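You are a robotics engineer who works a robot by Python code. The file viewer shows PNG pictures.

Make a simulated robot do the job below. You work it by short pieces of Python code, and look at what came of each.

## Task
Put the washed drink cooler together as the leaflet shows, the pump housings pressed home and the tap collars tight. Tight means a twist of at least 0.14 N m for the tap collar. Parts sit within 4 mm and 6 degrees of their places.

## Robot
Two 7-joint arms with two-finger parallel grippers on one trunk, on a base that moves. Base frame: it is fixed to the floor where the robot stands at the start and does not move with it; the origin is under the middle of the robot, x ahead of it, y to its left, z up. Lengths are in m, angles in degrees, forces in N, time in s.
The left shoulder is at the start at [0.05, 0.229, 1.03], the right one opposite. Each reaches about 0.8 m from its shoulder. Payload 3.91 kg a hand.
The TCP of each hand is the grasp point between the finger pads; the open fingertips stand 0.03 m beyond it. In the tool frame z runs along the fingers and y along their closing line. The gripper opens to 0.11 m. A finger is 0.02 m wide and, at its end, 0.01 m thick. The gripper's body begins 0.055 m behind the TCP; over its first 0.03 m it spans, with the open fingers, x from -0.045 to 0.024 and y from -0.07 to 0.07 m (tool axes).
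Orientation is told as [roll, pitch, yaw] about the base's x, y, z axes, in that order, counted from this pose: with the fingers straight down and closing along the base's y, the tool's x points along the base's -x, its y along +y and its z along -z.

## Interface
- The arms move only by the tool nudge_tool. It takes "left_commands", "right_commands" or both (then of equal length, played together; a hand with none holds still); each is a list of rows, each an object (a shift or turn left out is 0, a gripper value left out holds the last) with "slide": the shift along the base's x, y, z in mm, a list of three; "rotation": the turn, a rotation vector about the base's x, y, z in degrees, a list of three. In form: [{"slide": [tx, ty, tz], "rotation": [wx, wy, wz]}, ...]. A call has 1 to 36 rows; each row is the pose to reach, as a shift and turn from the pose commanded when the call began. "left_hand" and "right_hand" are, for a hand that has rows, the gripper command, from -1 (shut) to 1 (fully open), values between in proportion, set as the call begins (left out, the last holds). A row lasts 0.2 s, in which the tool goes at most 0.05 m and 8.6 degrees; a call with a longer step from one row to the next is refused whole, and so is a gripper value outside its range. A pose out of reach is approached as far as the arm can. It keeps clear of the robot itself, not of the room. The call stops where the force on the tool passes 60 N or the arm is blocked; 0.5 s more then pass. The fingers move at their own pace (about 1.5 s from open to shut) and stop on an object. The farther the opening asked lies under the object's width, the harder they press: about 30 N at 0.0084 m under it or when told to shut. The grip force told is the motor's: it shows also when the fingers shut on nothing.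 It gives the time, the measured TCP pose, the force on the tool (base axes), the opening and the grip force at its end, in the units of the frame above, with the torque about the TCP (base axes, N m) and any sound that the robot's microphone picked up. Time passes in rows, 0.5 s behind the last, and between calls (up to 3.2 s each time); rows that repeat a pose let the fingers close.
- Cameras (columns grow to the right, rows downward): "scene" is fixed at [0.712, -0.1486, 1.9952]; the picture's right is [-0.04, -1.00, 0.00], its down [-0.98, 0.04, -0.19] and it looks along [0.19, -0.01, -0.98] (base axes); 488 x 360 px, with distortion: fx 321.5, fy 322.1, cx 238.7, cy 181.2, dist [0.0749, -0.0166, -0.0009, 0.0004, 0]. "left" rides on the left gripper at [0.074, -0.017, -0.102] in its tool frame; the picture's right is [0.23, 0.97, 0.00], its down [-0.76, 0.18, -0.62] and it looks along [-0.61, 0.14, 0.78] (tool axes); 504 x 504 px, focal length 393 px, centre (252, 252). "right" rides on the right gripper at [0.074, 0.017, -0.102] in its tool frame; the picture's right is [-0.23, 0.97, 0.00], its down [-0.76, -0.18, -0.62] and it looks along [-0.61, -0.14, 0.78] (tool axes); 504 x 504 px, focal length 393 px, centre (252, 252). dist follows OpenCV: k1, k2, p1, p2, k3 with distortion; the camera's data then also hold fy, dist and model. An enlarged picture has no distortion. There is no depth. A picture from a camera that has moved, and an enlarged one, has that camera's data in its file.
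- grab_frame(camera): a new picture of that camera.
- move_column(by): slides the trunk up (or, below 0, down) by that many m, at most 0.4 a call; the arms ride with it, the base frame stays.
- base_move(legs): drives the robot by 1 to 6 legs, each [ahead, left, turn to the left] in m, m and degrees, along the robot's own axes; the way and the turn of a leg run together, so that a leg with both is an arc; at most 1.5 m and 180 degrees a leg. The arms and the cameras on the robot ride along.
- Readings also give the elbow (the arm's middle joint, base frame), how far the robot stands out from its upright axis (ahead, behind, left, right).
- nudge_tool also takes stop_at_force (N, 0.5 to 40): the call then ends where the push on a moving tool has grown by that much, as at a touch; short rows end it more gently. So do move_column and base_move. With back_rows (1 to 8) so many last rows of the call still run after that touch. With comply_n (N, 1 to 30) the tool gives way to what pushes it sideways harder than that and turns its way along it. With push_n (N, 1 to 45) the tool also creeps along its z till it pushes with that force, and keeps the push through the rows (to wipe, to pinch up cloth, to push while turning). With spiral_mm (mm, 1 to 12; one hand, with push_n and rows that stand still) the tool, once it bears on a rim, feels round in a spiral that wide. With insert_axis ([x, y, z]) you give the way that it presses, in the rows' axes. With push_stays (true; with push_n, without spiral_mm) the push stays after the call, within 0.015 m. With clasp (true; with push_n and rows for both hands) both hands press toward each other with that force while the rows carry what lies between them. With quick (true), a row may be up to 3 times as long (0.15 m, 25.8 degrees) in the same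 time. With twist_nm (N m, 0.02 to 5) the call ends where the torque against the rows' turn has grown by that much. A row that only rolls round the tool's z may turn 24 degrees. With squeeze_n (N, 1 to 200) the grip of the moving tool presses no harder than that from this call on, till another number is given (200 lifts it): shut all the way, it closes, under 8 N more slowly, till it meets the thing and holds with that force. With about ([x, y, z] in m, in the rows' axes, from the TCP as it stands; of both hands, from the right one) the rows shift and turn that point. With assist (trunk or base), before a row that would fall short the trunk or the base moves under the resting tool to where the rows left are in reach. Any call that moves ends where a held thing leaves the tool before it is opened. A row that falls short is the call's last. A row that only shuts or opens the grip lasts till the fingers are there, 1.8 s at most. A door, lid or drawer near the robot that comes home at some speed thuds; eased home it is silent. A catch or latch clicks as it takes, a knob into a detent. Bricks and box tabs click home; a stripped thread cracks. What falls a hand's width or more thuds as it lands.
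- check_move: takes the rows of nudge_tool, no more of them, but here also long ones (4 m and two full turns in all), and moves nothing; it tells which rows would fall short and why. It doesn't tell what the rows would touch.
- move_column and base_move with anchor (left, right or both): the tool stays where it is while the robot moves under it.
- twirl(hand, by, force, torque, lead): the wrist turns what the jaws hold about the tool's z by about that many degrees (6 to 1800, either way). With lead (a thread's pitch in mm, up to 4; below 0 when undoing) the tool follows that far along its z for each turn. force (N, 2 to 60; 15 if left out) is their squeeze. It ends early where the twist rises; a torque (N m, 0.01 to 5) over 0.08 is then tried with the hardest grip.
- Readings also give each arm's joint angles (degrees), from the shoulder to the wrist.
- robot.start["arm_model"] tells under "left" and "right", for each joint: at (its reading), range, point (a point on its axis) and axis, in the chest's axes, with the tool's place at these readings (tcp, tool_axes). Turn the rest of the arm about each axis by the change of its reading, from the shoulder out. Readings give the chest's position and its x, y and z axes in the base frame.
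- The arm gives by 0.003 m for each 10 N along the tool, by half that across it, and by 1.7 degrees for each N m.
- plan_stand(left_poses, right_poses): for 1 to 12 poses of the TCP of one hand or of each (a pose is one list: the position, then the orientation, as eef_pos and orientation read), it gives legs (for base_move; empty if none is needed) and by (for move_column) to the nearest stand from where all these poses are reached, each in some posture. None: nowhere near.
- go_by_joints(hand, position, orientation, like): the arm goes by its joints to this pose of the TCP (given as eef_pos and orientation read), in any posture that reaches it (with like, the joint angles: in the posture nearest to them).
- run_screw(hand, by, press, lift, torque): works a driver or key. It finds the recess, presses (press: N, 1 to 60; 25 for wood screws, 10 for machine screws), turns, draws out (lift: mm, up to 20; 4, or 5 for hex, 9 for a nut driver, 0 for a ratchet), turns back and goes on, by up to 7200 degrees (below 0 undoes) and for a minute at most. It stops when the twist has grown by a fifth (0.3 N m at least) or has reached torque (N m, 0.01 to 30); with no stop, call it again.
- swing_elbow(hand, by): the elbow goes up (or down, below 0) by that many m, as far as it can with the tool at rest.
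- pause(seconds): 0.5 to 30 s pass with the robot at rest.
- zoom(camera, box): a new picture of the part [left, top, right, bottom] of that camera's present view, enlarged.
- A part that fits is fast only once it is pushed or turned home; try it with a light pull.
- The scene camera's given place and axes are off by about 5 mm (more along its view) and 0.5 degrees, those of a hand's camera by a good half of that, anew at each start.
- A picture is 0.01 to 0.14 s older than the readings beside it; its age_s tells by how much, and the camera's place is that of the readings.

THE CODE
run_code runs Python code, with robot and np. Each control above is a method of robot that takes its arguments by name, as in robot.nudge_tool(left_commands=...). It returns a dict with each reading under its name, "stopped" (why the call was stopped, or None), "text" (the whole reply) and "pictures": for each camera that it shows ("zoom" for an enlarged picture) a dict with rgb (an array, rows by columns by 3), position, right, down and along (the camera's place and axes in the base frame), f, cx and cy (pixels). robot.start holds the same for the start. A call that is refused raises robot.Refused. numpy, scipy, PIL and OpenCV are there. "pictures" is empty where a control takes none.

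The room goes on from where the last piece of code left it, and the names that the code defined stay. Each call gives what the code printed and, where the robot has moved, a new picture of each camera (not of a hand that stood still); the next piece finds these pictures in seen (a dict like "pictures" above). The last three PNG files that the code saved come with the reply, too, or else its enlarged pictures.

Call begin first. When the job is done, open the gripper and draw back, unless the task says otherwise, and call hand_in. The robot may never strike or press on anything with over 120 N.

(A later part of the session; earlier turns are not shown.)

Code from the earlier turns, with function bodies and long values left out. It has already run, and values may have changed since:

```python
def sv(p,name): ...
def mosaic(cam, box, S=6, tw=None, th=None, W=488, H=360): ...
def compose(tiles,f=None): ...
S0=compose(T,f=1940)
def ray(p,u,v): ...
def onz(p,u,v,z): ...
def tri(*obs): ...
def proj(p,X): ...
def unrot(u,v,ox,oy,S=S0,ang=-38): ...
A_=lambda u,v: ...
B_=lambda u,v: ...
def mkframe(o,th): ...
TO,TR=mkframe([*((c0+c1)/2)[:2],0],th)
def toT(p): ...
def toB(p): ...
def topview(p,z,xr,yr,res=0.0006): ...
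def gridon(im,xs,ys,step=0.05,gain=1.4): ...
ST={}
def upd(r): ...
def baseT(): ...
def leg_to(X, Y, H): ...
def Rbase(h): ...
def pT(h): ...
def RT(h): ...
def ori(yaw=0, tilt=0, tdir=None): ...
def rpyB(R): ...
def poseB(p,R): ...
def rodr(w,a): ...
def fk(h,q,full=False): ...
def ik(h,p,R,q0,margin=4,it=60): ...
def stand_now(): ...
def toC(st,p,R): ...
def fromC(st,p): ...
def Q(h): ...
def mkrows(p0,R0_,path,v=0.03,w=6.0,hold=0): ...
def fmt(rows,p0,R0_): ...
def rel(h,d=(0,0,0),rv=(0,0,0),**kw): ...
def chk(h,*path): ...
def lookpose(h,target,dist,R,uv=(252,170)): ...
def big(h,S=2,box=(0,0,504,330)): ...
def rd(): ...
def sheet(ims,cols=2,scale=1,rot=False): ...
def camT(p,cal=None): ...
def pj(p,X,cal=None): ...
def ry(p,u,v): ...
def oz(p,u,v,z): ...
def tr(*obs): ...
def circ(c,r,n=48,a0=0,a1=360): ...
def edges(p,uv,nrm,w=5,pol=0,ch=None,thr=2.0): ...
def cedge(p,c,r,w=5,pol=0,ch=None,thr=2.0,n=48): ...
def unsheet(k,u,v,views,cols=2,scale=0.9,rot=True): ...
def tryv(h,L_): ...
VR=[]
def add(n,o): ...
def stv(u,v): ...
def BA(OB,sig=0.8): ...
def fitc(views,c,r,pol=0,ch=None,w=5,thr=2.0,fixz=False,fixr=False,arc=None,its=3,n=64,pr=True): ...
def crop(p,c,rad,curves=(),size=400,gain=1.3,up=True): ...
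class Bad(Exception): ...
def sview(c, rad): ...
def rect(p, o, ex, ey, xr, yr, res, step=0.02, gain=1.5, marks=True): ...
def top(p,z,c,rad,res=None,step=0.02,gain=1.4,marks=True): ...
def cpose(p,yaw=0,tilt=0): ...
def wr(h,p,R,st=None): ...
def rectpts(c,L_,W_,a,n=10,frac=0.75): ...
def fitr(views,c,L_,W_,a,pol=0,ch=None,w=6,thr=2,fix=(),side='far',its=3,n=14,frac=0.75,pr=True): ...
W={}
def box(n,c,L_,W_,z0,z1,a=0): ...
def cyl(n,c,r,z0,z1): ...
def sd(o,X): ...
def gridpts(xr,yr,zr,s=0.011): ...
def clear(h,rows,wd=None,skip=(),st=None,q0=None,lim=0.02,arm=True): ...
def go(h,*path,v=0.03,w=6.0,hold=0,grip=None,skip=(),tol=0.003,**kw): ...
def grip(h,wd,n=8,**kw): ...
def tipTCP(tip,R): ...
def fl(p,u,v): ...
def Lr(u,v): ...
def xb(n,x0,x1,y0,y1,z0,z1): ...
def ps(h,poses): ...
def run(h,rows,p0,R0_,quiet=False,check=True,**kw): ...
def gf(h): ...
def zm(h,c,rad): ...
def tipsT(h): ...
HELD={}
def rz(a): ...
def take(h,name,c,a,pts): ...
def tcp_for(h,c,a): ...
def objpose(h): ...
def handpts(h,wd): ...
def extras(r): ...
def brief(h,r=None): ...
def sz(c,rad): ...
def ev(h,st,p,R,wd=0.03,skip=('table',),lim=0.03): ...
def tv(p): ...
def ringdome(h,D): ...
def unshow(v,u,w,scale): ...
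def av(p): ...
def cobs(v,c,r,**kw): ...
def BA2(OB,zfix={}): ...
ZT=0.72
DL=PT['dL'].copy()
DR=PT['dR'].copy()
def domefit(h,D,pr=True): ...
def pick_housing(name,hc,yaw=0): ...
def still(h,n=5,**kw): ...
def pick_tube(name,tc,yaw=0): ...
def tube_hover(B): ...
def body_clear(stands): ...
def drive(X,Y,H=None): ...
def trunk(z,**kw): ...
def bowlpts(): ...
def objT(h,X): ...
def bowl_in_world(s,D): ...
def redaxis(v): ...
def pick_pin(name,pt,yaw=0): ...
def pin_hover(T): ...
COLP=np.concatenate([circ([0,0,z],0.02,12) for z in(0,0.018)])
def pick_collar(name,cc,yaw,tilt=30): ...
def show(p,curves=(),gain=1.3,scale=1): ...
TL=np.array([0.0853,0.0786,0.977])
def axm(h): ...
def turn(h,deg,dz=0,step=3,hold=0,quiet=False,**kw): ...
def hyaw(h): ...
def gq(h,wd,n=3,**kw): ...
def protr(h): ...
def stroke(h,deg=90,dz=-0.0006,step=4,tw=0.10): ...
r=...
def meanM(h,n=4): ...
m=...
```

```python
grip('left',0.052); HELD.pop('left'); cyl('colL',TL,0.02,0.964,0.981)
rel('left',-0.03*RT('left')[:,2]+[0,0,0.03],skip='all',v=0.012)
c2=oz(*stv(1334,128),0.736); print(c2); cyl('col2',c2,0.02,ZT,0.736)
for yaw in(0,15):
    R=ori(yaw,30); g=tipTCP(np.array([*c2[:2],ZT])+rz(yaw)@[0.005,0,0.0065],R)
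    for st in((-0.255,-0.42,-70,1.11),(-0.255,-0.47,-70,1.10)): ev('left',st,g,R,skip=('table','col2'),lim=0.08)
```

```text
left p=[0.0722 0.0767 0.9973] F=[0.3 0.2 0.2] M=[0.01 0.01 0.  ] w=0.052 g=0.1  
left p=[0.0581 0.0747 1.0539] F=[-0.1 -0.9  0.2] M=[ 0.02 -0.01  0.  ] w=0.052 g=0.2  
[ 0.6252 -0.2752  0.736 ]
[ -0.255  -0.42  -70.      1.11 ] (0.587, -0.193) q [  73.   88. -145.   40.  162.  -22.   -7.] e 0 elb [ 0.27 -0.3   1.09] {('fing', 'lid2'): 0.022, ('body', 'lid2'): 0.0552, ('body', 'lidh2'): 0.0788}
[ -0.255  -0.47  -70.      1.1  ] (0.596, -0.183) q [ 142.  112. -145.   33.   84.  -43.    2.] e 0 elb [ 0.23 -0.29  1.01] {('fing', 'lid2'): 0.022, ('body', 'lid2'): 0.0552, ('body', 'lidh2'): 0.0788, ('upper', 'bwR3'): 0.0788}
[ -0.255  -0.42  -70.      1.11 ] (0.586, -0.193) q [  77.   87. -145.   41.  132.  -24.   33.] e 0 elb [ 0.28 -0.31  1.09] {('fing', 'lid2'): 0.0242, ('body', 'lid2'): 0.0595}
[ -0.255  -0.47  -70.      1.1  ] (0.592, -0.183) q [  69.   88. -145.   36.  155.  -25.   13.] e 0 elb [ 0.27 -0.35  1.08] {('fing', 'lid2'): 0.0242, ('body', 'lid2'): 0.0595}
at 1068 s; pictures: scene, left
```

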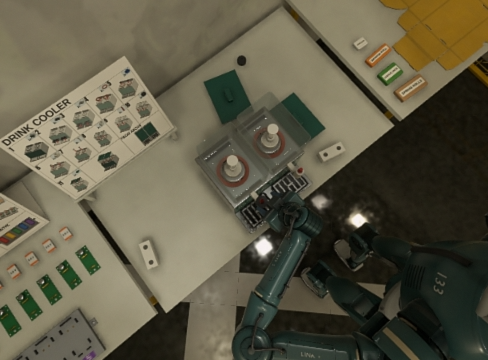

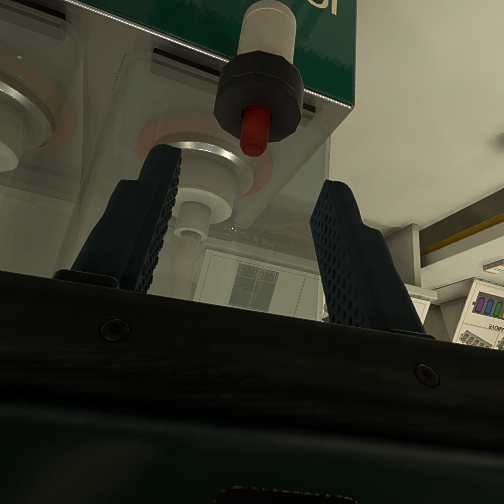

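```python
def elb(h):
    e=toT(ST[h+'_elbow']); w=pT(h)-0.19*RT(h)[:,2]; sh=fromC(stand_now(),[0.05,0.229 if h=='left' else -0.229,0]); t=np.linspace(0,1,12)[:,None]
    X=np.concatenate([sh*(1-t)+e*t,e*(1-t)+w*t]); d,n=min((float(sd(o,X).min()),n) for n,o in W.items()); print('   elbow',np.round(e,3),'arm axis to',n,round(d,3),Q(h)); return d
go('left',([0.05,0.08,1.16],ori(10,30)))
drive(-0.42,-0.43); drive(-0.32,-0.43); drive(-0.32,-0.43,-70); trunk(1.11); drive(-0.255,-0.43); print(pT('left')); elb('left')
go('left',([0.42,-0.70,1.0],ori(-30,30))); elb('left')
go('left',([0.56,-0.50,0.92],ori(-10,30))); elb('left')
go('left',([0.58,-0.38,0.87],ori(5,30))); elb('left')
go('left',([0.585,-0.29,0.82],ori(10,30)),hold=2); elb('left')
va=av(zm('left',c2-[0,0,0.005],0.035)); s=fitc([va],c2,0.007,w=25,fixz=True,fixr=True,thr=0.5); s=fitc([va,S0],s[:3],0.007,w=4,fixz=True,thr=0.5)
sv(sheet([show(va,[circ(s[:3],s[3],16)],2),top(va,0.736,s,0.028,step=0.01,gain=2.0)]),'a.png')
```

```text
left p=[0.0505 0.0803 1.1585] F=[-0.1 -0.7 -0.2] M=[-0.01 -0.01  0.02] w=0.052 g=0.0  
stand [-0.424 -0.431  0.12   1.226]
stand [-0.32  -0.427  0.62   1.226]
stand [ -0.32   -0.427 -71.18    1.226]
chest 1.1115
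stand [ -0.254  -0.432 -70.88    1.11 ]
[ 0.0882 -0.8119  1.0431]
   elbow [ 0.26  -0.535  1.136] arm axis to bwR3 0.298 [ 94.7  49.9 -76.3 118.8  71.4 -96.7  74.8]
left p=[ 0.4207 -0.7012  0.9998] F=[-0.8 -0.5 -0.4] M=[-0.05 -0.    0.01] w=0.052 g=0.0  
   elbow [ 0.284 -0.364  1.108] arm axis to bwR3 0.217 [ 82.8  82.1 -72.2  94.7  66.1 -82.6  52.6]
left p=[ 0.5589 -0.5     0.9207] F=[-1.2 -1.  -1. ] M=[0.02 0.02 0.01] w=0.052 g=0.0  
   elbow [ 0.258 -0.268  1.12 ] arm axis to bwR3 0.128 [ 71.7 101.2 -79.8  79.7  73.7 -60.5  46.2]
left p=[ 0.5804 -0.3799  0.8695] F=[-0.5  0.2 -0.4] M=[-0.01  0.01  0.  ] w=0.052 g=0.0  
   elbow [ 0.242 -0.244  1.133] arm axis to bwR3 0.113 [ 67.  107.4 -90.9  73.6  78.6 -48.8  53.1]
left p=[ 0.5847 -0.2875  0.8207] F=[-0.2  0.4 -0.1] M=[ 0.01  0.03 -0.01] w=0.052 g=0.0  
   elbow [ 0.235 -0.233  1.128] arm axis to bwR3 0.1 [  71.3  108.2 -109.    64.4   88.8  -36.6   47. ]
circle [ 0.6275 -0.2751  0.736   0.0069] n [64] med px 0.24
circle [ 0.6274 -0.2751  0.736   0.0069] n [64, 62] med px 0.5
at 1090 s; pictures: scene, right, left, a.png
```

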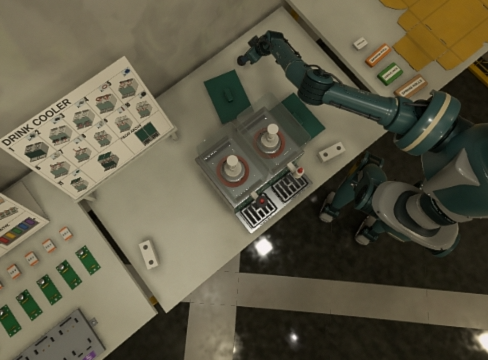

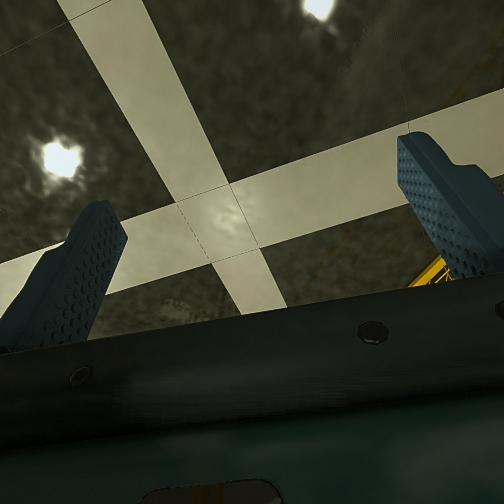

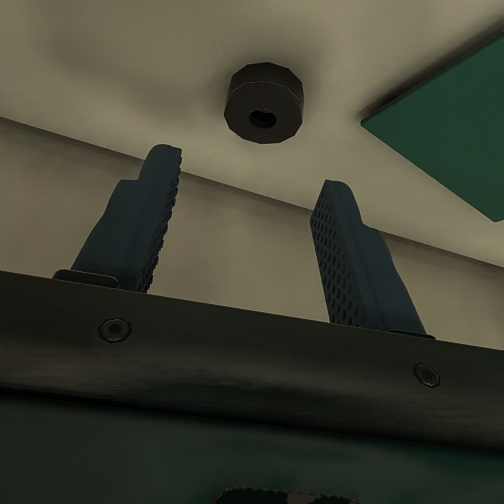

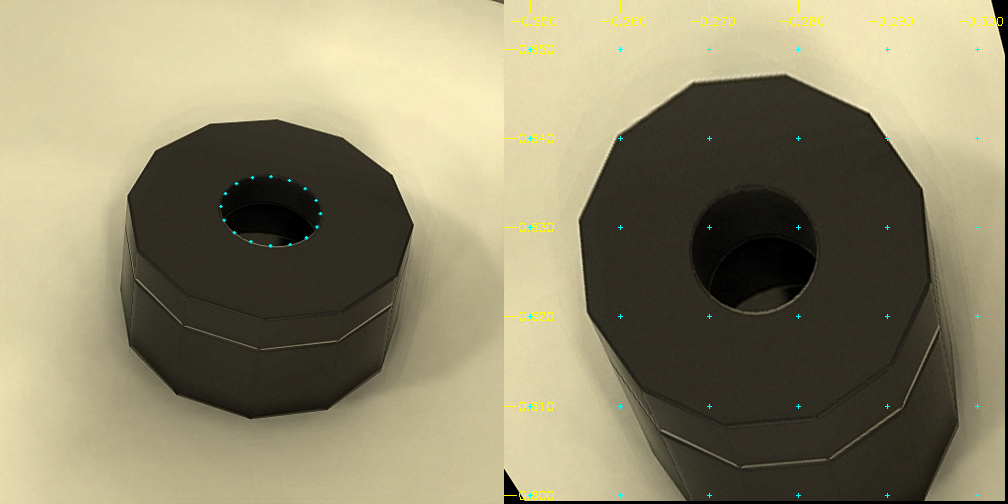

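```python
cc=np.array([0.6274,-0.2751,ZT]); yaw=5.2; cyl('col2',cc,0.02,ZT,0.736)
R=ori(yaw,30); g=tipTCP(cc+rz(yaw)@[0.005,0,0.0065],R)
go('left',(g+[0,0,0.03],R),hold=2,grip=0.056); elb('left')
v=tv(zm('left',cc+[0,0,0.012],0.03)); s=fitc([v],cc+[0,0,0.016],0.007,w=14,fixz=True,fixr=True,thr=0.5); d=np.r_[s[:2]-cc[:2],0]; assert np.linalg.norm(d)<0.004
r=go('left',(g+d*0.7+[0,0,0.02],R),(g+d*0.7,R),v=0.005,stop_at_force=3,skip=('col2','table'),hold=1); assert not r['stopped']
grip('left',0,squeeze_n=20)
HELD['left']=dict(n='col2',c=R.T@(cc-g),R=R.T@rz(yaw),pts=COLP); W.pop('col2')
rel('left',(0,0,0.03),skip='all',v=0.01,hold=3)
oc=objpose('left')[0]; v=tv(zm('left',oc+[0,0,0.01],0.03)); s=fitc([v],oc+[0,0,0.016],0.007,w=10,fixz=True,thr=0.5); d=np.r_[s[:2]-oc[:2],0]; print(d)
HELD['left']['c']+=RT('left').T@d; print(HELD['left']['c']); oc=objpose('left')[0]
sv(show(v,[circ(oc+[0,0,0.016],0.007,16),circ(oc+[0,0,0.016],0.02,12,yaw+15,yaw+375),circ(oc,0.02,12,yaw+15,yaw+375)],1.6,1),'a.png')
go('left',([0.59,-0.38,0.86],ori(5,30)),skip=('table',)); elb('left')
go('left',([0.56,-0.50,0.92],ori(-10,30)),([0.42,-0.70,1.0],ori(-30,30)),([0.10,-0.81,1.04],ori(-65,30))); elb('left')
```

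```text
left p=[ 0.6179 -0.2765  0.7828] F=[ 0.1 -0.2 -0.2] M=[ 0.02 -0.01  0.  ] w=0.0563 g=0.0  
   elbow [ 0.263 -0.279  1.097] arm axis to bwR3 0.13 [  83.    96.8 -134.8   44.   121.3  -28.6   19.2]
circle [ 0.626  -0.2746  0.736   0.0069] n [64] med px 0.23
left p=[ 0.6169 -0.2773  0.7525] F=[-0.2 -0.3 -0.6] M=[-0.   -0.02  0.  ] w=0.0563 g=0.0  
left p=[ 0.6162 -0.276   0.7528] F=[0.  0.3 1.6] M=[0.03 0.02 0.  ] w=0.0382 g=17.5  
left p=[ 0.6164 -0.2764  0.7813] F=[-0.4 -0.3  0. ] M=[ 0.03 -0.03  0.01] w=0.0382 g=17.7  
circle [ 0.6255 -0.2753  0.7648  0.007 ] n [64] med px 0.27
[-0.0009  0.0004  0.    ]
[0.0083 0.0004 0.0327]
left p=[ 0.5916 -0.3799  0.8615] F=[-0.2 -0.6 -1.1] M=[ 0.03  0.01 -0.01] w=0.0382 g=17.8  
   elbow [ 0.25  -0.258  1.135] arm axis to bwR3 0.126 [ 62.  104.5 -90.2  69.2  82.1 -45.6  51.4]
left p=[ 0.0993 -0.8105  1.0387] F=[ 0.1  0.4 -0.6] M=[-0.01  0.02 -0.01] w=0.0382 g=18.2  
   elbow [ 0.259 -0.534  1.09 ] arm axis to nbRstuff 0.276 [  83.9   49.9  -63.4  118.9   67.6 -101.4   67.4]
at 1105 s; pictures: scene, left, a.png
```

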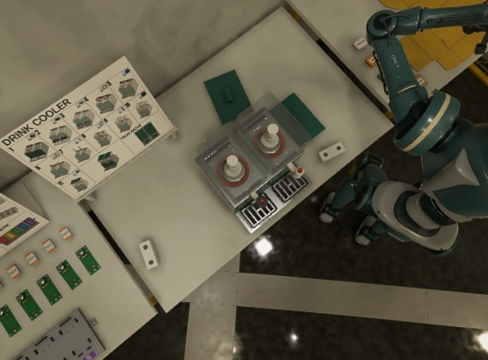

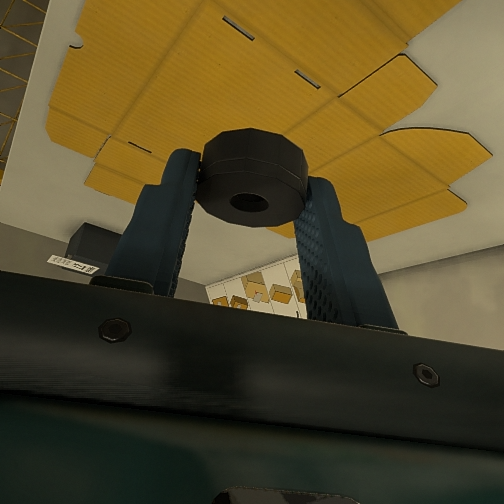

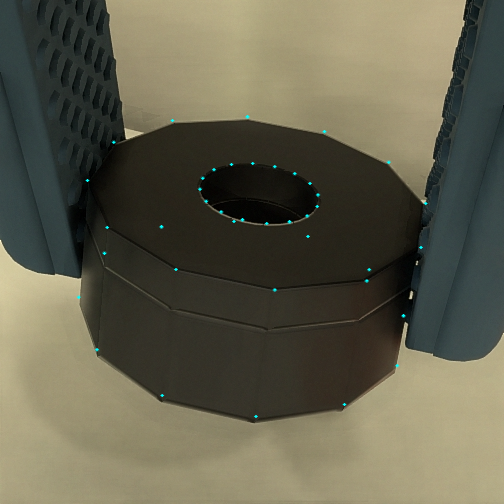

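```python
drive(-0.33,-0.43); trunk(1.228); drive(-0.42,-0.40); drive(-0.42,-0.40,0); drive(-0.42,-0.285)
TR_=np.array([0.0845,-0.0816,0.977])
p,R=tcp_for('left',[TR_[0],TR_[1],1.015],0); print(pT('left'))
go('left',([p[0]-0.01,p[1],1.12],R),(p,R),hold=3)
oc=objpose('left')[0]; v=tv(zm('left',TR_+[0,0,0.025],0.04)); print(oc)
b=fitc([v],TR_,0.0083,pol=1,w=14,fixr=True,fixz=True,arc='near'); b2=fitc([v],b[:3],0.0083,pol=1,w=4,fixr=True,arc='near')
sv(show(v,[circ(b[:3],0.0083,16),circ(oc+[0,0,0.016],0.007,16),oc-np.outer(np.arange(0,0.041,0.01),[0,0,1])],1.6,1.1),'a.png')
```

```text
stand [ -0.329  -0.432 -71.08    1.106]
chest 1.2299
stand [ -0.422  -0.398 -71.08    1.231]
stand [-0.417 -0.394  0.12   1.231]
stand [-0.424 -0.287  0.62   1.232]
[ 0.0484 -0.0729  1.1609]
left p=[ 0.0757 -0.0823  1.0468] F=[ 0.2  0.  -0.4] M=[ 0.   -0.05  0.  ] w=0.0382 g=17.9  
[ 0.0848 -0.0818  1.0143]
circle [ 0.0843 -0.0819  0.977   0.0083] n [34] med px 0.01
circle [ 0.0843 -0.0819  0.977   0.0083] n [34] med px 0.06
at 1117 s; pictures: scene, right, left, a.png
```

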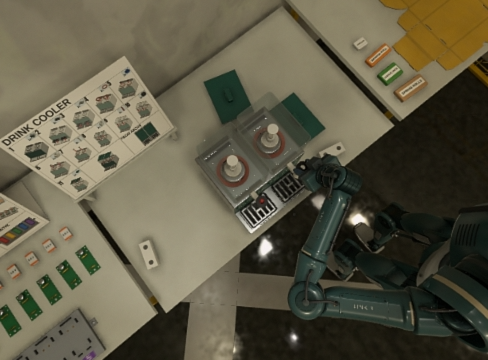

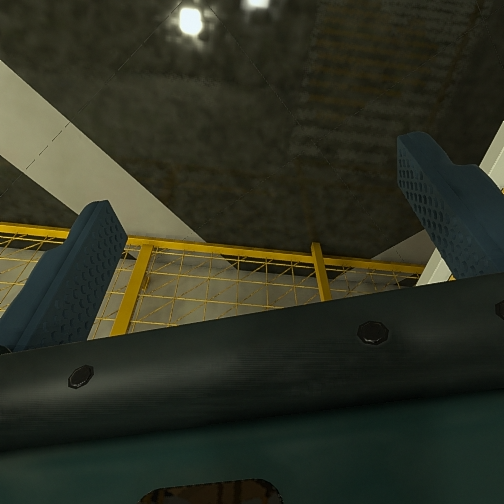

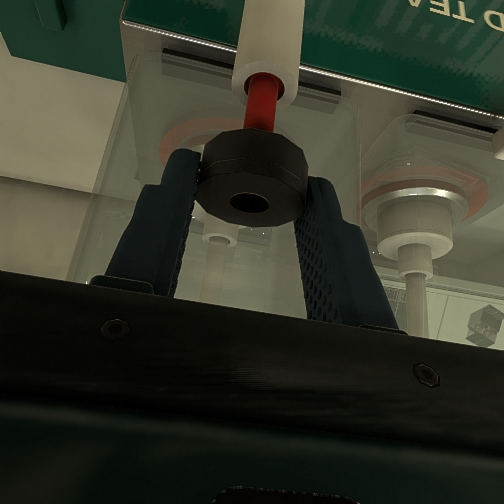

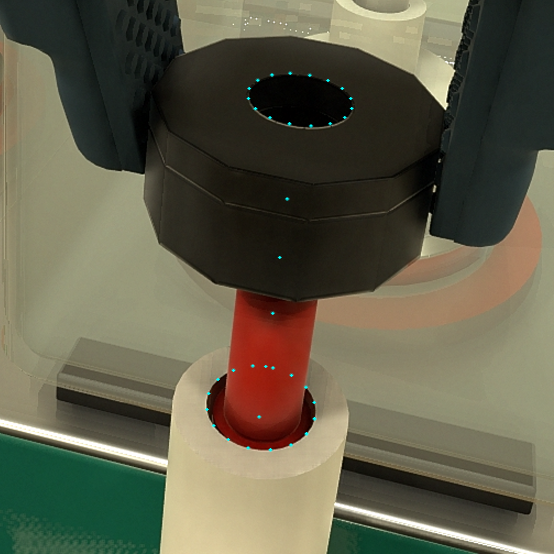

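```python
rel('left',(-0.0005,0,-0.006),v=0.005,skip='all',quiet=True,hold=1)
r=rel('left',(0,0,-0.05),v=0.002,stop_at_force=2.5,skip='all'); oc=objpose('left')[0]; print(oc)
assert oc[2]<0.9752
gq('left',0,squeeze_n=12)
rel('left',(0,0,-0.001),skip='all',hold=2)
r=turn('left',-45,-0.0004,step=3,hold=2,twist_nm=0.12); print(protr('left')[0])
for i in range(2):
    if r['stopped']: break
    r=stroke('left')
sv(show(protr('left')[1],[],1.6,1),'a.png')
```

```text
left p=[ 0.0743 -0.0819  1.0051] F=[-0.4 -0.1  1. ] M=[-0.    0.03  0.01] w=0.0382 g=17.2 STOP stopped in row 21 (left hand): the force on the tool changed by as much as was asked 
[ 0.0835 -0.0814  0.9726]
left p=[ 0.0743 -0.0819  1.005 ] F=[-0.2 -0.2  1.7] M=[-0.02  0.01  0.01] w=0.0384 g=12.5  
  yaw -44.9 c=[ 0.0853 -0.0806  0.9717] F=[-0.2 -1.3  3.1] Mz=0.03 w=0.0384
19.05
  yaw -44.9 c=[ 0.0844 -0.0813  0.9724] F=[1.7 0.5 3.2] Mz=-0.01 w=0.0383
   red length 19.59
  yaw -44.8 c=[ 0.0831 -0.0825  0.973 ] F=[ 1.  -0.2  3. ] Mz=0.01 w=0.0387
   red length 20.11
at 1150 s; pictures: scene, left, a.png
```

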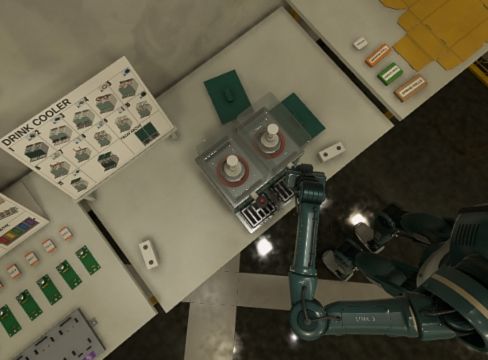

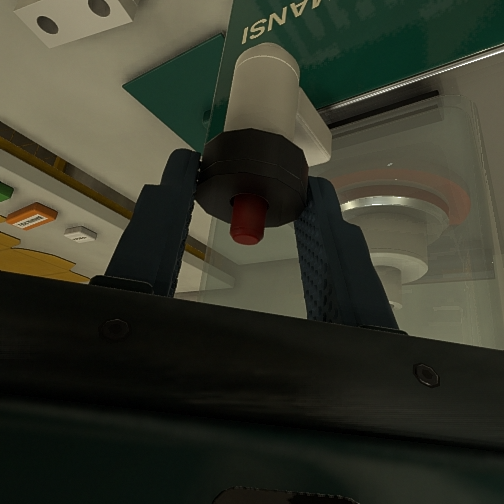

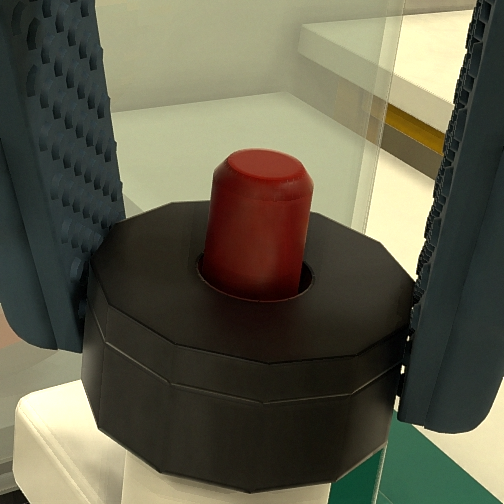

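```python
for i in range(12):
    r=stroke('left',step=3)
    if r['stopped'] or abs(axm('left'))>0.10: break
print(extras(ST),hyaw('left'),round(meanM('left'),3))
```

```text
yaw -44.5 c=[ 0.0839 -0.0828  0.9701] F=[0.7 0.3 1. ] Mz=0.02 w=0.0385
   red length 20.58
  yaw -44.7 c=[ 0.0838 -0.0822  0.9698] F=[-0.2 -0.8  1.5] Mz=-0.02 w=0.0383
   red length 21.1
  yaw -44.9 c=[ 0.084  -0.083   0.9685] F=[-0.1 -0.9  2.9] Mz=0.01 w=0.0384
   red length 21.65
  yaw -44.7 c=[ 0.0829 -0.0825  0.9677] F=[ 0.3 -0.1  3.7] Mz=-0.00 w=0.0382
   red length 22.15
  yaw -44.7 c=[ 0.083  -0.0832  0.9677] F=[1.7 1.2 3.3] Mz=-0.02 w=0.0384
   red length 22.64
  yaw -45.0 c=[ 0.083  -0.0822  0.968 ] F=[ 0.4 -0.6  1.9] Mz=0.03 w=0.0384
   red length 23.14
  yaw -44.8 c=[ 0.0833 -0.0836  0.9665] F=[-0.3 -0.9  2.2] Mz=0.03 w=0.0383
   red length 23.62
  yaw -45.2 c=[ 0.0835 -0.083   0.9654] F=[ 1.2 -0.4  1.3] Mz=0.02 w=0.0382
   red length 24.3
  yaw -45.0 c=[ 0.0828 -0.0845  0.9647] F=[2.4 0.  2.4] Mz=0.02 w=0.0383
   red length 24.65
left p=[ 0.0748 -0.0883  0.9969] F=[1.3 0.1 0.8] M=[-0.01 -0.04 -0.16] w=0.0384 g=11.8 STOP stopped in row 10 (left hand): the torque grew by the amount asked 
  yaw 17.6 c=[ 0.0835 -0.0852  0.9645] F=[1.3 0.1 0.8] Mz=-0.16 w=0.0384
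   red length 23.47
[] 17.5699921886844 -0.139
at 1277 s; pictures: scene, left, 1616_zoom.png, 1629_zoom.png, 1642_zoom.png
```

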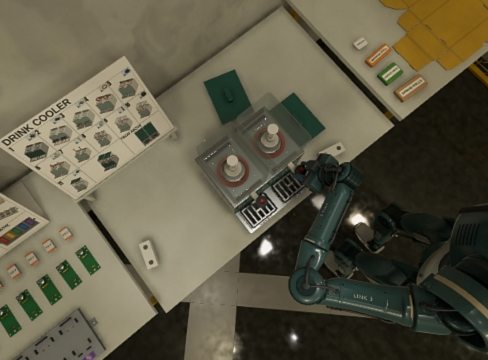

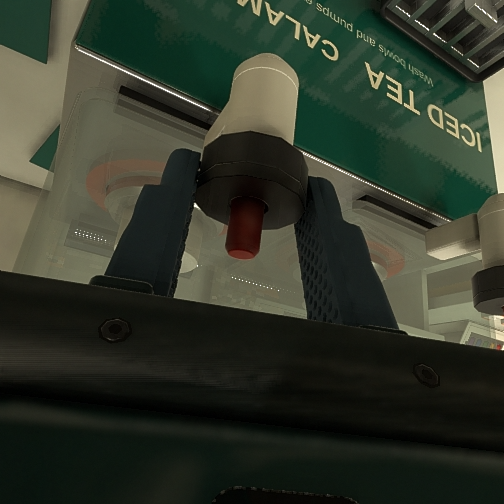

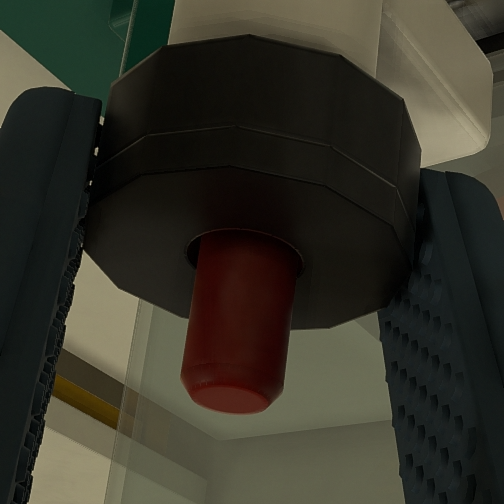

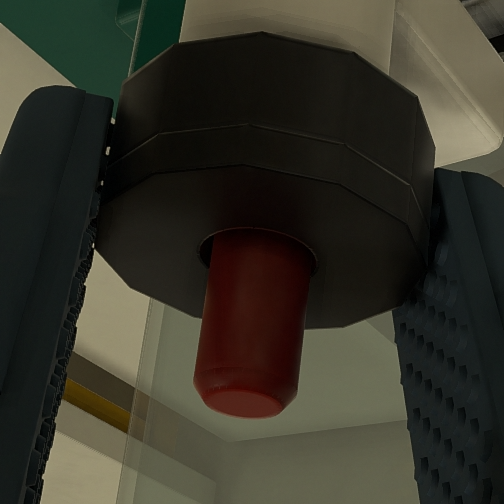

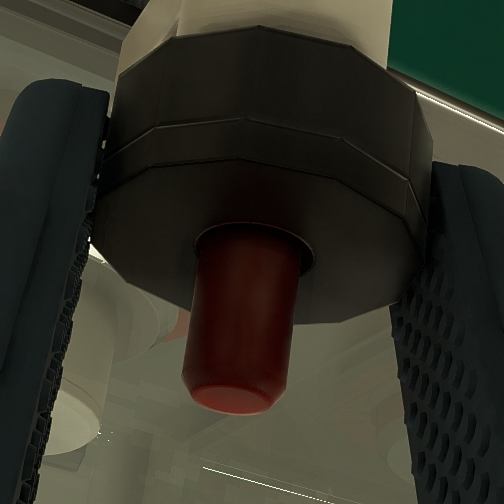

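```python
gq('left',0,n=2,squeeze_n=20)
turn('left',-1.0,0,step=0.25,hold=1,quiet=True); print(round(meanM('left',4),3))
rel('left',(0.0005,0.0035,0),v=0.0007,skip='all',hold=3)
for i in range(10):
    turn('left',-1.3,0,step=0.45,hold=1,quiet=True); m=meanM('left',6); print(i,round(hyaw('left'),1),round(m,3),np.round(TR.T@np.array(ST['left_contact_force']),1),extras(ST))
    if m>0.2: break
print(round(meanM('left',10),3),objpose('left')[0])
```

```text
0.127
left p=[ 0.0751 -0.0834  0.998 ] F=[-0.1 -1.5  0. ] M=[-0.03  0.02 -0.15] w=0.0382 g=17.6  
0 16.2 0.151 [0.  0.2 1. ] []
1 14.7 0.12 [-0.4  0.4  0.3] []
2 13.2 0.134 [-1.3  0.7 -0.1] []
3 12.3 0.175 [1.2 1.3 1.3] []
4 11.0 0.183 [-0.6  2.3  0.7] []
5 9.5 0.173 [-0.9  0.4  0.2] []
6 8.6 0.201 [2.  0.7 0. ] []
0.209 [ 0.0841 -0.0798  0.9647]
at 1304 s; pictures: scene, left
```

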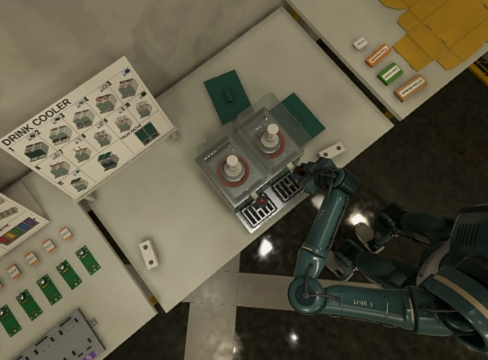

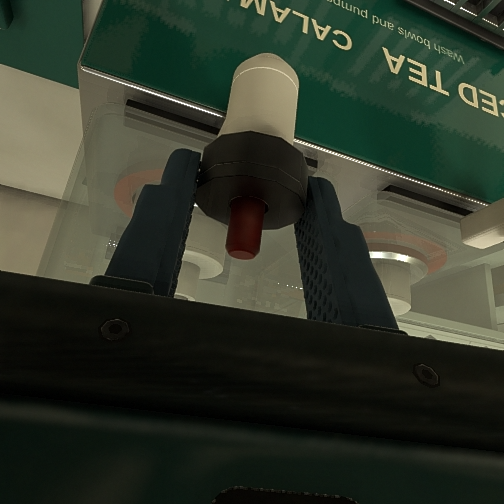

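```python
grip('left',0.052); HELD.pop('left'); cyl('colR',TR_,0.02,0.964,0.981)
rel('left',-0.03*RT('left')[:,2]+[0,0,0.03],skip='all',v=0.012)
go('left',([0.06,-0.06,1.16],ori(0,10)),grip=0.11)
trunk(1.28); drive(-0.32,-0.2)
VB=[]
for c,yaw in(([0.2,0.079,1.06],-10),([0.2,-0.08,1.06],-10)):
    go('left',lookpose('left',c,0.33,ori(yaw,0),(252,165)),hold=3); VB.append(av(big('left',2)))
go('left',([0.1,0.2,1.25],ori(-10,0)))
SB=sview([0.23,0,1.068],0.2)
bL=fitr([VB[0],VB[1],SB],[*DL[:2],1.068],0.2012,0.1403,0.3,w=8,thr=0.8,side='far',its=3,pol=1)
bR=fitr([VB[0],VB[1],SB],[*DR[:2],1.068],0.2012,0.1403,0,w=8,thr=0.8,side='far',its=3,pol=1)
sv(sheet([top(v,1.068,(0.2325,0),(0.12,0.17),0.0004,0.02,1.4) for v in(VB[0],VB[1],SB)],2),'a.png')
```

```text
left p=[ 0.0746 -0.0819  0.997 ] F=[ 0.3  0.1 -0. ] M=[-0.02  0.03  0.02] w=0.0524 g=0.1  
left p=[ 0.0584 -0.0831  1.0545] F=[-0.7 -1.   0.5] M=[ 0.01 -0.02  0.  ] w=0.0524 g=0.0  
left p=[ 0.0592 -0.0603  1.1599] F=[0.1 0.1 0.3] M=[ 0.   -0.01 -0.02] w=0.11 g=0.1  
chest 1.2797
stand [-0.324 -0.198  0.62   1.281]
left p=[0.133  0.0745 1.2543] F=[-0.2  0.3  0.4] M=[ 0.02 -0.03  0.03] w=0.11 g=0.2  
left p=[ 0.1297 -0.0852  1.255 ] F=[ 0.3 -0.3  0. ] M=[0.   0.02 0.  ] w=0.11 g=0.1  
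left p=[0.1011 0.2019 1.2484] F=[ 0.3  1.5 -0.5] M=[-0.01  0.01  0.03] w=0.11 g=0.0  
rect [ 0.1765  0.0788  1.0661  0.3122  0.1375 -0.5377] [28, 7, 21] 0.21
rect [ 0.19   -0.0799  1.0657  0.2837  0.1376 -0.6882] [14, 27, 18] 0.29
at 1318 s; pictures: scene, right, left, a.png
```

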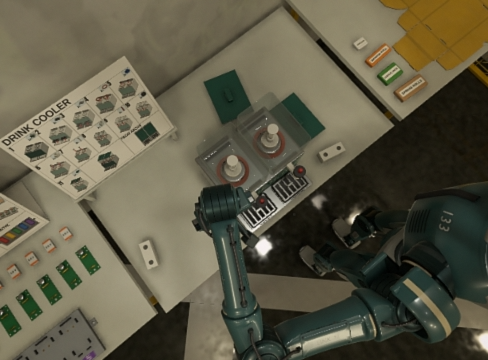

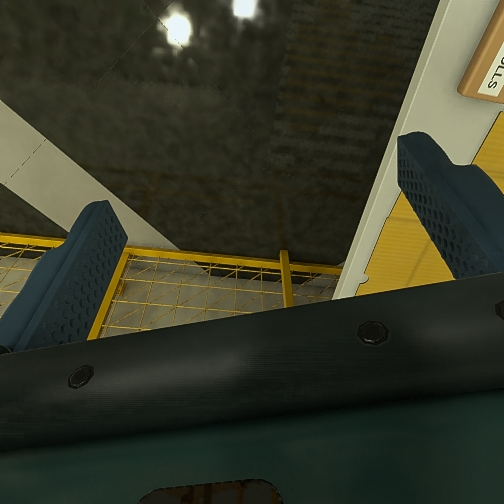

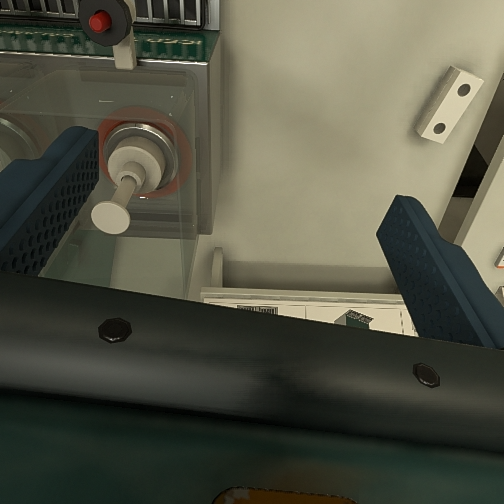

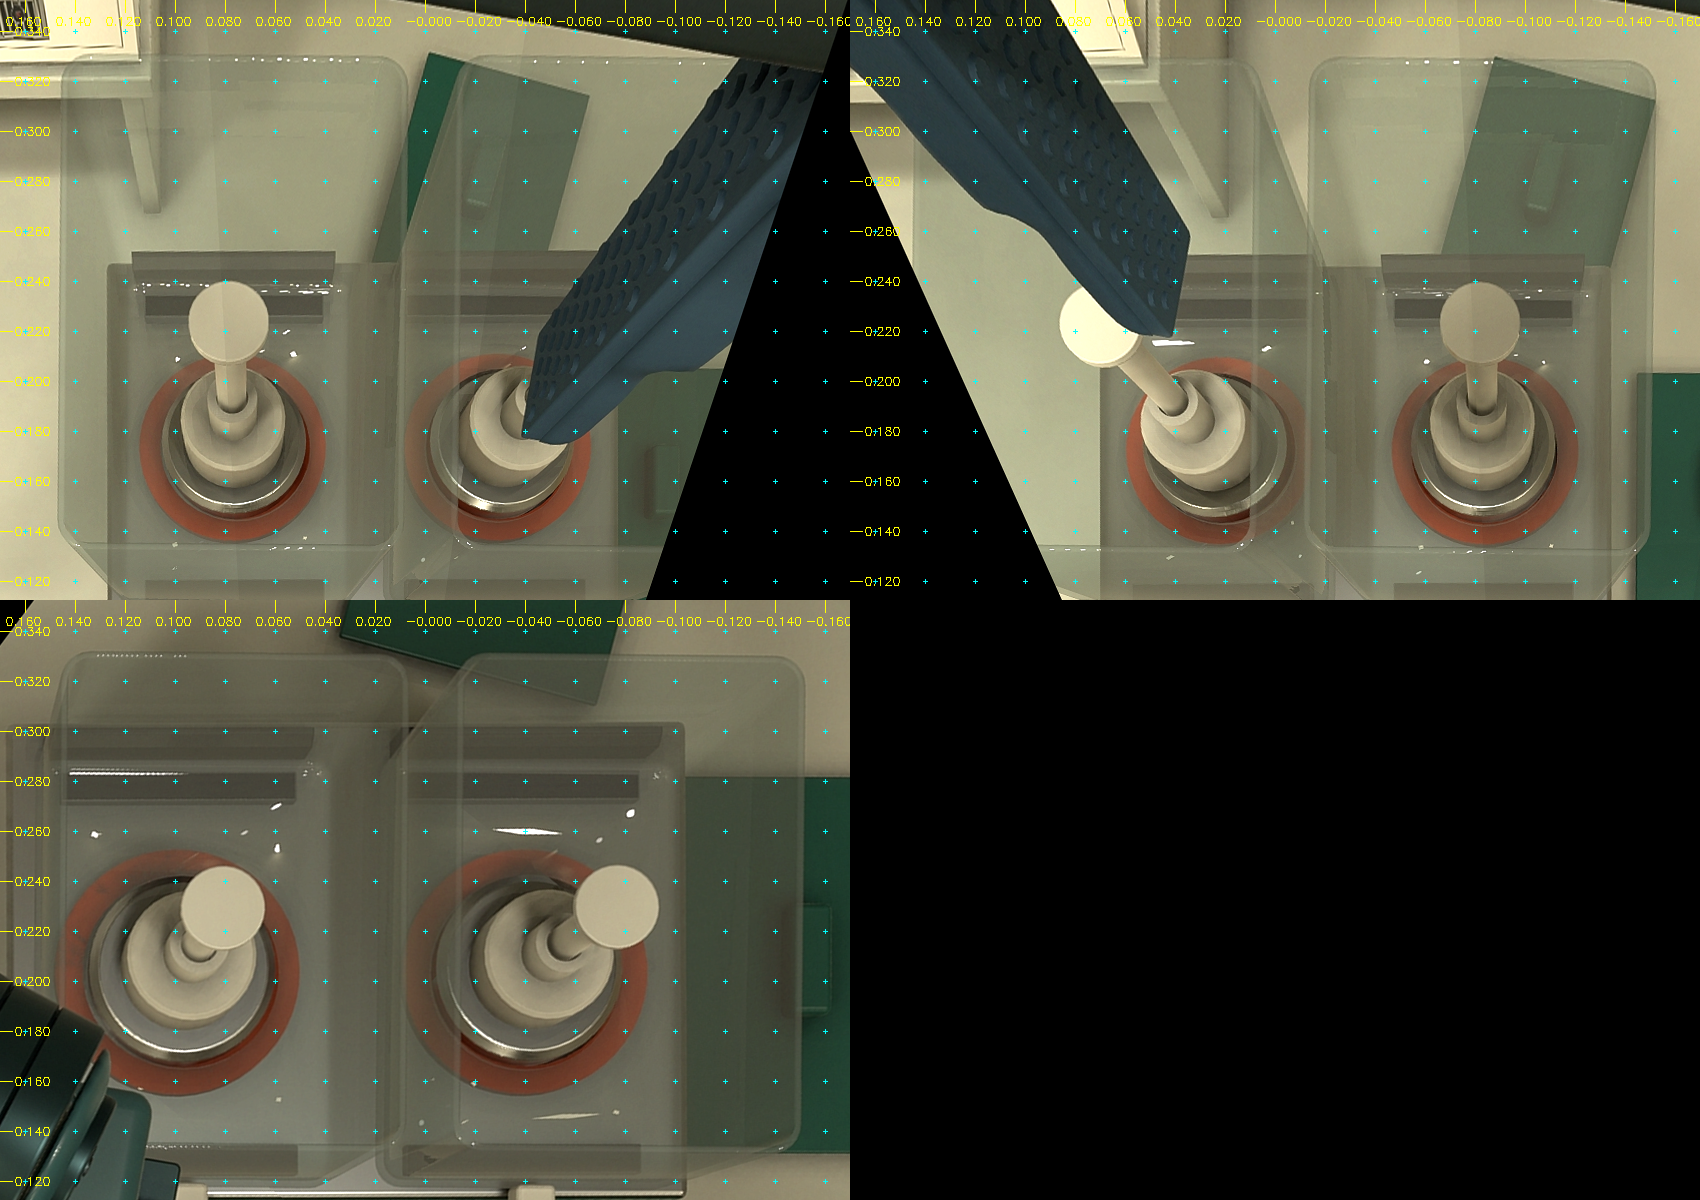

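```python
bL=fitr([VB[0],VB[1],SB],[*DL[:2],1.0655],0.2,0.138,-0.5,w=6,thr=0.8,side='far',its=3,pol=1,fix=(3,))
bR=fitr([VB[0],VB[1],SB],[*DR[:2],1.0655],0.2,0.138,-0.6,w=6,thr=0.8,side='far',its=3,pol=1,fix=(3,))
go('left',([0.12,0.05,1.2],ori(0,0)),grip=0.05)
drive(-0.29,-0.56); trunk(1.24)
lc=np.array([0.2735,-0.284,0.729])
go('left',([0.2,-0.30,1.1],ori(0,0)),([0.235,-0.285,0.95],ori(0,-5)),hold=3); elb('left'); vl=av(big('left',2))
GRN=(-1,0.5,0.5)
l1=fitr([vl,S0,av(VR[3]),av(VR[4])],lc,0.205,0.145,-0.3,w=8,pol=1,side='far',frac=0.9)
sv(show(vl,[rectpts(l1[:3],l1[3],l1[4],l1[5])[0],rectpts([*l1[:2],0.749],0.06,0.02,l1[5],4)[0]],1.4,0.9),'a.png')
```

```text
rect [ 0.2327  0.0782  1.0661  0.2     0.1376 -0.5212] [36, 9, 26] 0.24
rect [ 0.2318 -0.0804  1.0658  0.2     0.1375 -0.7194] [13, 33, 22] 0.35
left p=[0.1183 0.0501 1.2025] F=[0.4 0.1 0.3] M=[-0.02 -0.02  0.  ] w=0.0677 g=0.0  
stand [-0.287 -0.559  0.02   1.277]
chest 1.2405
left p=[ 0.2341 -0.2855  0.9487] F=[ 0.3 -0.3 -0.1] M=[ 0.01 -0.02 -0.01] w=0.0496 g=0.1  
   elbow [-0.    -0.134  1.211] arm axis to bwR3 0.122 [ 82.7  42.  -98.2  76.6  90.4 -80.2  34.3]
rect [ 0.2731 -0.2846  0.7257  0.2074  0.1469 -0.1769] [28, 27, 38, 42] 0.47
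at 1327 s; pictures: scene, right, left, a.png
```

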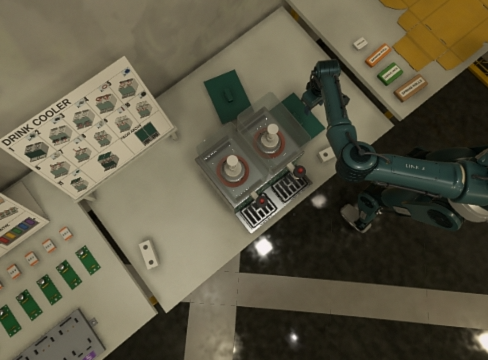

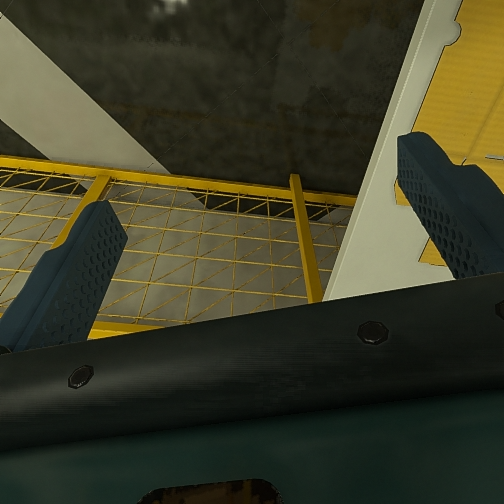

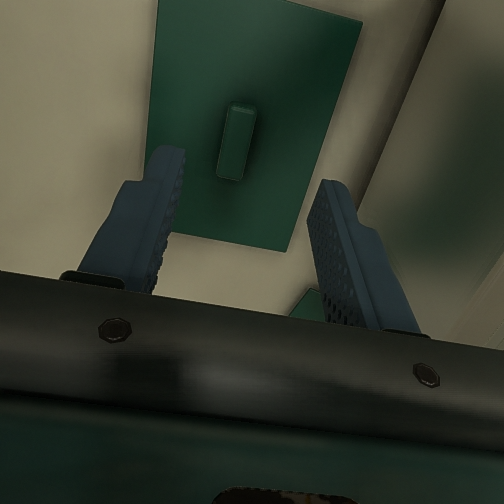

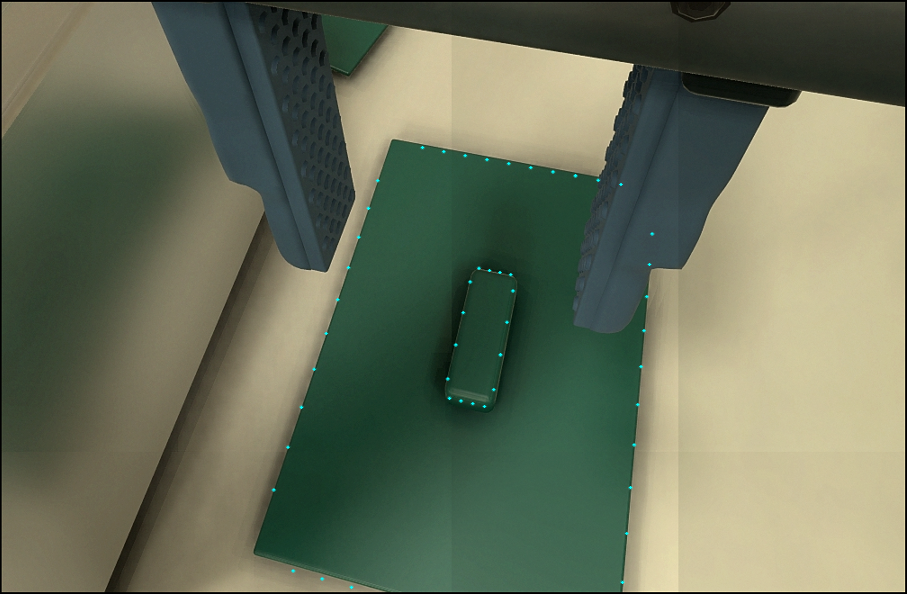

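```python
l1=fitr([vl,S0,av(VR[3]),av(VR[4])],[0.2735,-0.2845,0.729],0.205,0.145,-0.2,w=8,pol=1,side='far',frac=0.9,fix=(2,))
print('corner',oz(*unshow(vl,254,551,0.9),0.729),oz(*unshow(vl,392,139,0.9),0.729))
lc=np.array([*l1[:2],ZT]); R=ori(l1[5],5); g=tipTCP(lc+[0,0,0.0125],R)
go('left',(g+[0,0,0.06],R),hold=2); elb('left')
v=tv(zm('left',lc+[0,0,0.02],0.05)); sv(top(v,0.749,lc,(0.045,0.03),0.0002,0.01,1.6),'b.png')
r=go('left',(g,R),v=0.005,stop_at_force=3,skip=('lid1','lidh1','table'),hold=1); assert not r['stopped']
grip('left',0,squeeze_n=200)
LIDP=np.concatenate([rectpts([0,0,0.007],0.205,0.145,0,10,1.0)[0],gridpts((-0.094,0.094),(-0.063,0.063),(0,0.001),0.03)])
HELD['left']=dict(n='lid1',c=R.T@(lc-g),R=R.T@rz(l1[5]),pts=LIDP); W.pop('lid1'); W.pop('lidh1')
rel('left',(0,0,0.03),skip='all',v=0.01,hold=4)
v=tv(big('left',2)); sv(show(v,[objT('left',rectpts([0,0,0.009],l1[3],l1[4],0,30,1)[0]),objT('left',rectpts([0,0,0.029],0.06,0.02,0,5,1)[0])],1.5,0.8),'a.png')
```

```text
rect [ 0.2725 -0.2841  0.729   0.2051  0.1443 -0.1855] [14, 27, 38, 42] 0.32
corner [ 0.1724 -0.2122  0.729 ] [ 0.3767 -0.2127  0.729 ]
left p=[ 0.2693 -0.2834  0.8216] F=[ 0.6  0.2 -0.4] M=[ 0.03 -0.03 -0.01] w=0.0496 g=0.2  
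   elbow [ 0.011 -0.173  1.148] arm axis to bwR3 0.075 [ 69.1  33.6 -99.3  59.8  82.2 -59.1  29.6]
left p=[ 0.2704 -0.2839  0.7637] F=[ 0.2 -0.   0. ] M=[-0.    0.01  0.02] w=0.0496 g=0.1  
left p=[ 0.2704 -0.284   0.7639] F=[0.4 0.  0.8] M=[ 0.02 -0.09  0.04] w=0.0214 g=30.2  
left p=[ 0.271  -0.2845  0.7925] F=[-0.2  0.1 -1.1] M=[-0.01  0.01  0.  ] w=0.0214 g=29.6
at 1335 s; pictures: scene, left, b.png, a.png
```

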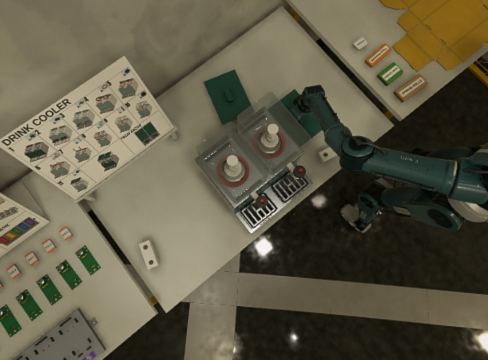

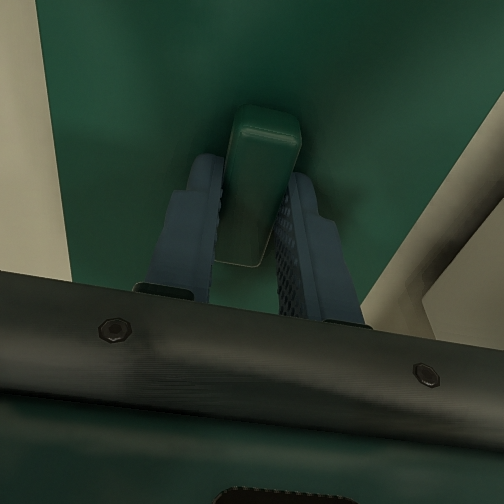

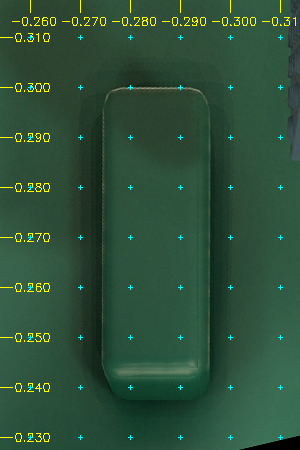

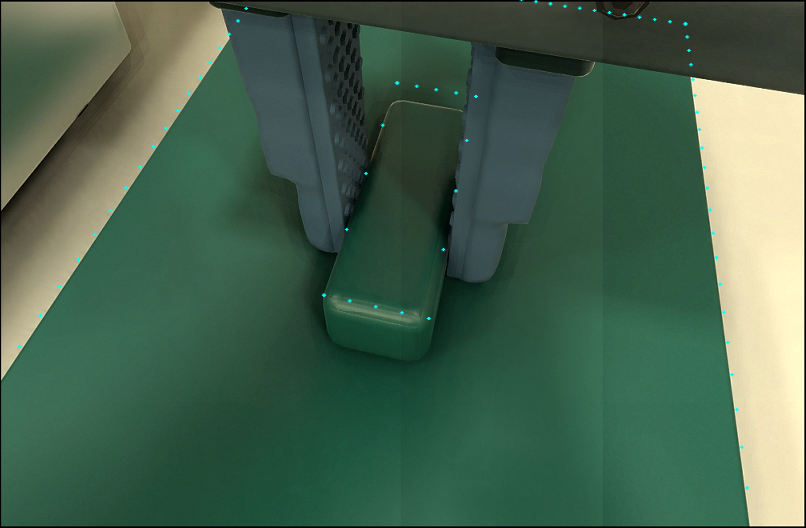

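```python
HELD['left']['c']+=RT('left').T@np.array([0.001,0,0])
go('left',([0.27,-0.35,0.90],None),skip=('table',)); elb('left')
go('left',([0.25,-0.35,1.16],None)); elb('left')
trunk(1.27); drive(-0.30,-0.12)
def lid_hover(b,a,dz=0.012):
    p,R=tcp_for('left',[b[0],b[1],1.066+dz],a); print(p,wr('left',p,R))
    go('left',([p[0],p[1],1.17],R),(p,R),hold=3); elb('left')
    oc,Ro=objpose('left'); S=sview(oc,0.15); aa=np.degrees(np.arctan2(Ro[1,0],Ro[0,0])); print(oc,aa)
    l=fitr([S],[b[0],b[1],1.066+dz+0.0085],0.2051,0.1446,aa,w=10,pol=1,side='all',frac=0.9,fix=(2,))
    sv(gridon(show(S,[rectpts(l[:3],l[3],l[4],l[5],14,0.9)[0]],1.0),np.array([1,0.]),np.array([1,0.]),10,1.5),'a.png'); return l
l=lid_hover(bL,bL[5]); print(bL)
print(fitr([SB],bL[:3],0.2,0.1376,bL[5],w=5,thr=0.8,side='far',its=3,pol=1,fix=(2,3,4)))
```

```text
left p=[ 0.2709 -0.3488  0.9016] F=[-0.3  0.1 -1.7] M=[ 0.    0.04 -0.01] w=0.0214 g=29.8  
   elbow [ 0.025 -0.176  1.184] arm axis to bwR3 0.123 [ 78.6  32.4 -99.7  72.2  81.3 -68.5  42.1]
left p=[ 0.2506 -0.3503  1.1608] F=[-1.2 -0.1 -1.9] M=[ 0.02 -0.    0.05] w=0.0214 g=30.1  
   elbow [ 0.01  -0.157  1.3  ] arm axis to bwR1 0.258 [102.4  37.6 -90.1  82.9  94.9 -95.3  44.7]
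chest 1.2671
stand [-0.303 -0.128  0.42   1.266]
[0.2291 0.0783 1.1204] (0.47, 0.043)
left p=[0.2284 0.0768 1.1198] F=[ 0.  -0.3 -1.7] M=[-0.04  0.02 -0.01] w=0.0214 g=29.7  
   elbow [-0.006  0.284  1.296] arm axis to bwL2 0.236 [ 96.1  39.  -91.3  87.   91.  -89.5  47.3]
[0.2319 0.0768 1.0774] -0.27129156162901574
rect [ 0.23    0.0763  1.0865  0.2053  0.1457 -0.1802] [41] 0.02
[ 0.2327  0.0782  1.0661  0.2     0.1376 -0.5212]
rect [ 0.2326  0.078   1.0661  0.2     0.1376 -0.4234] [26] 0.04
[ 0.2326  0.078   1.0661  0.2     0.1376 -0.4234]
at 1346 s; pictures: scene, right, left, a.png
```

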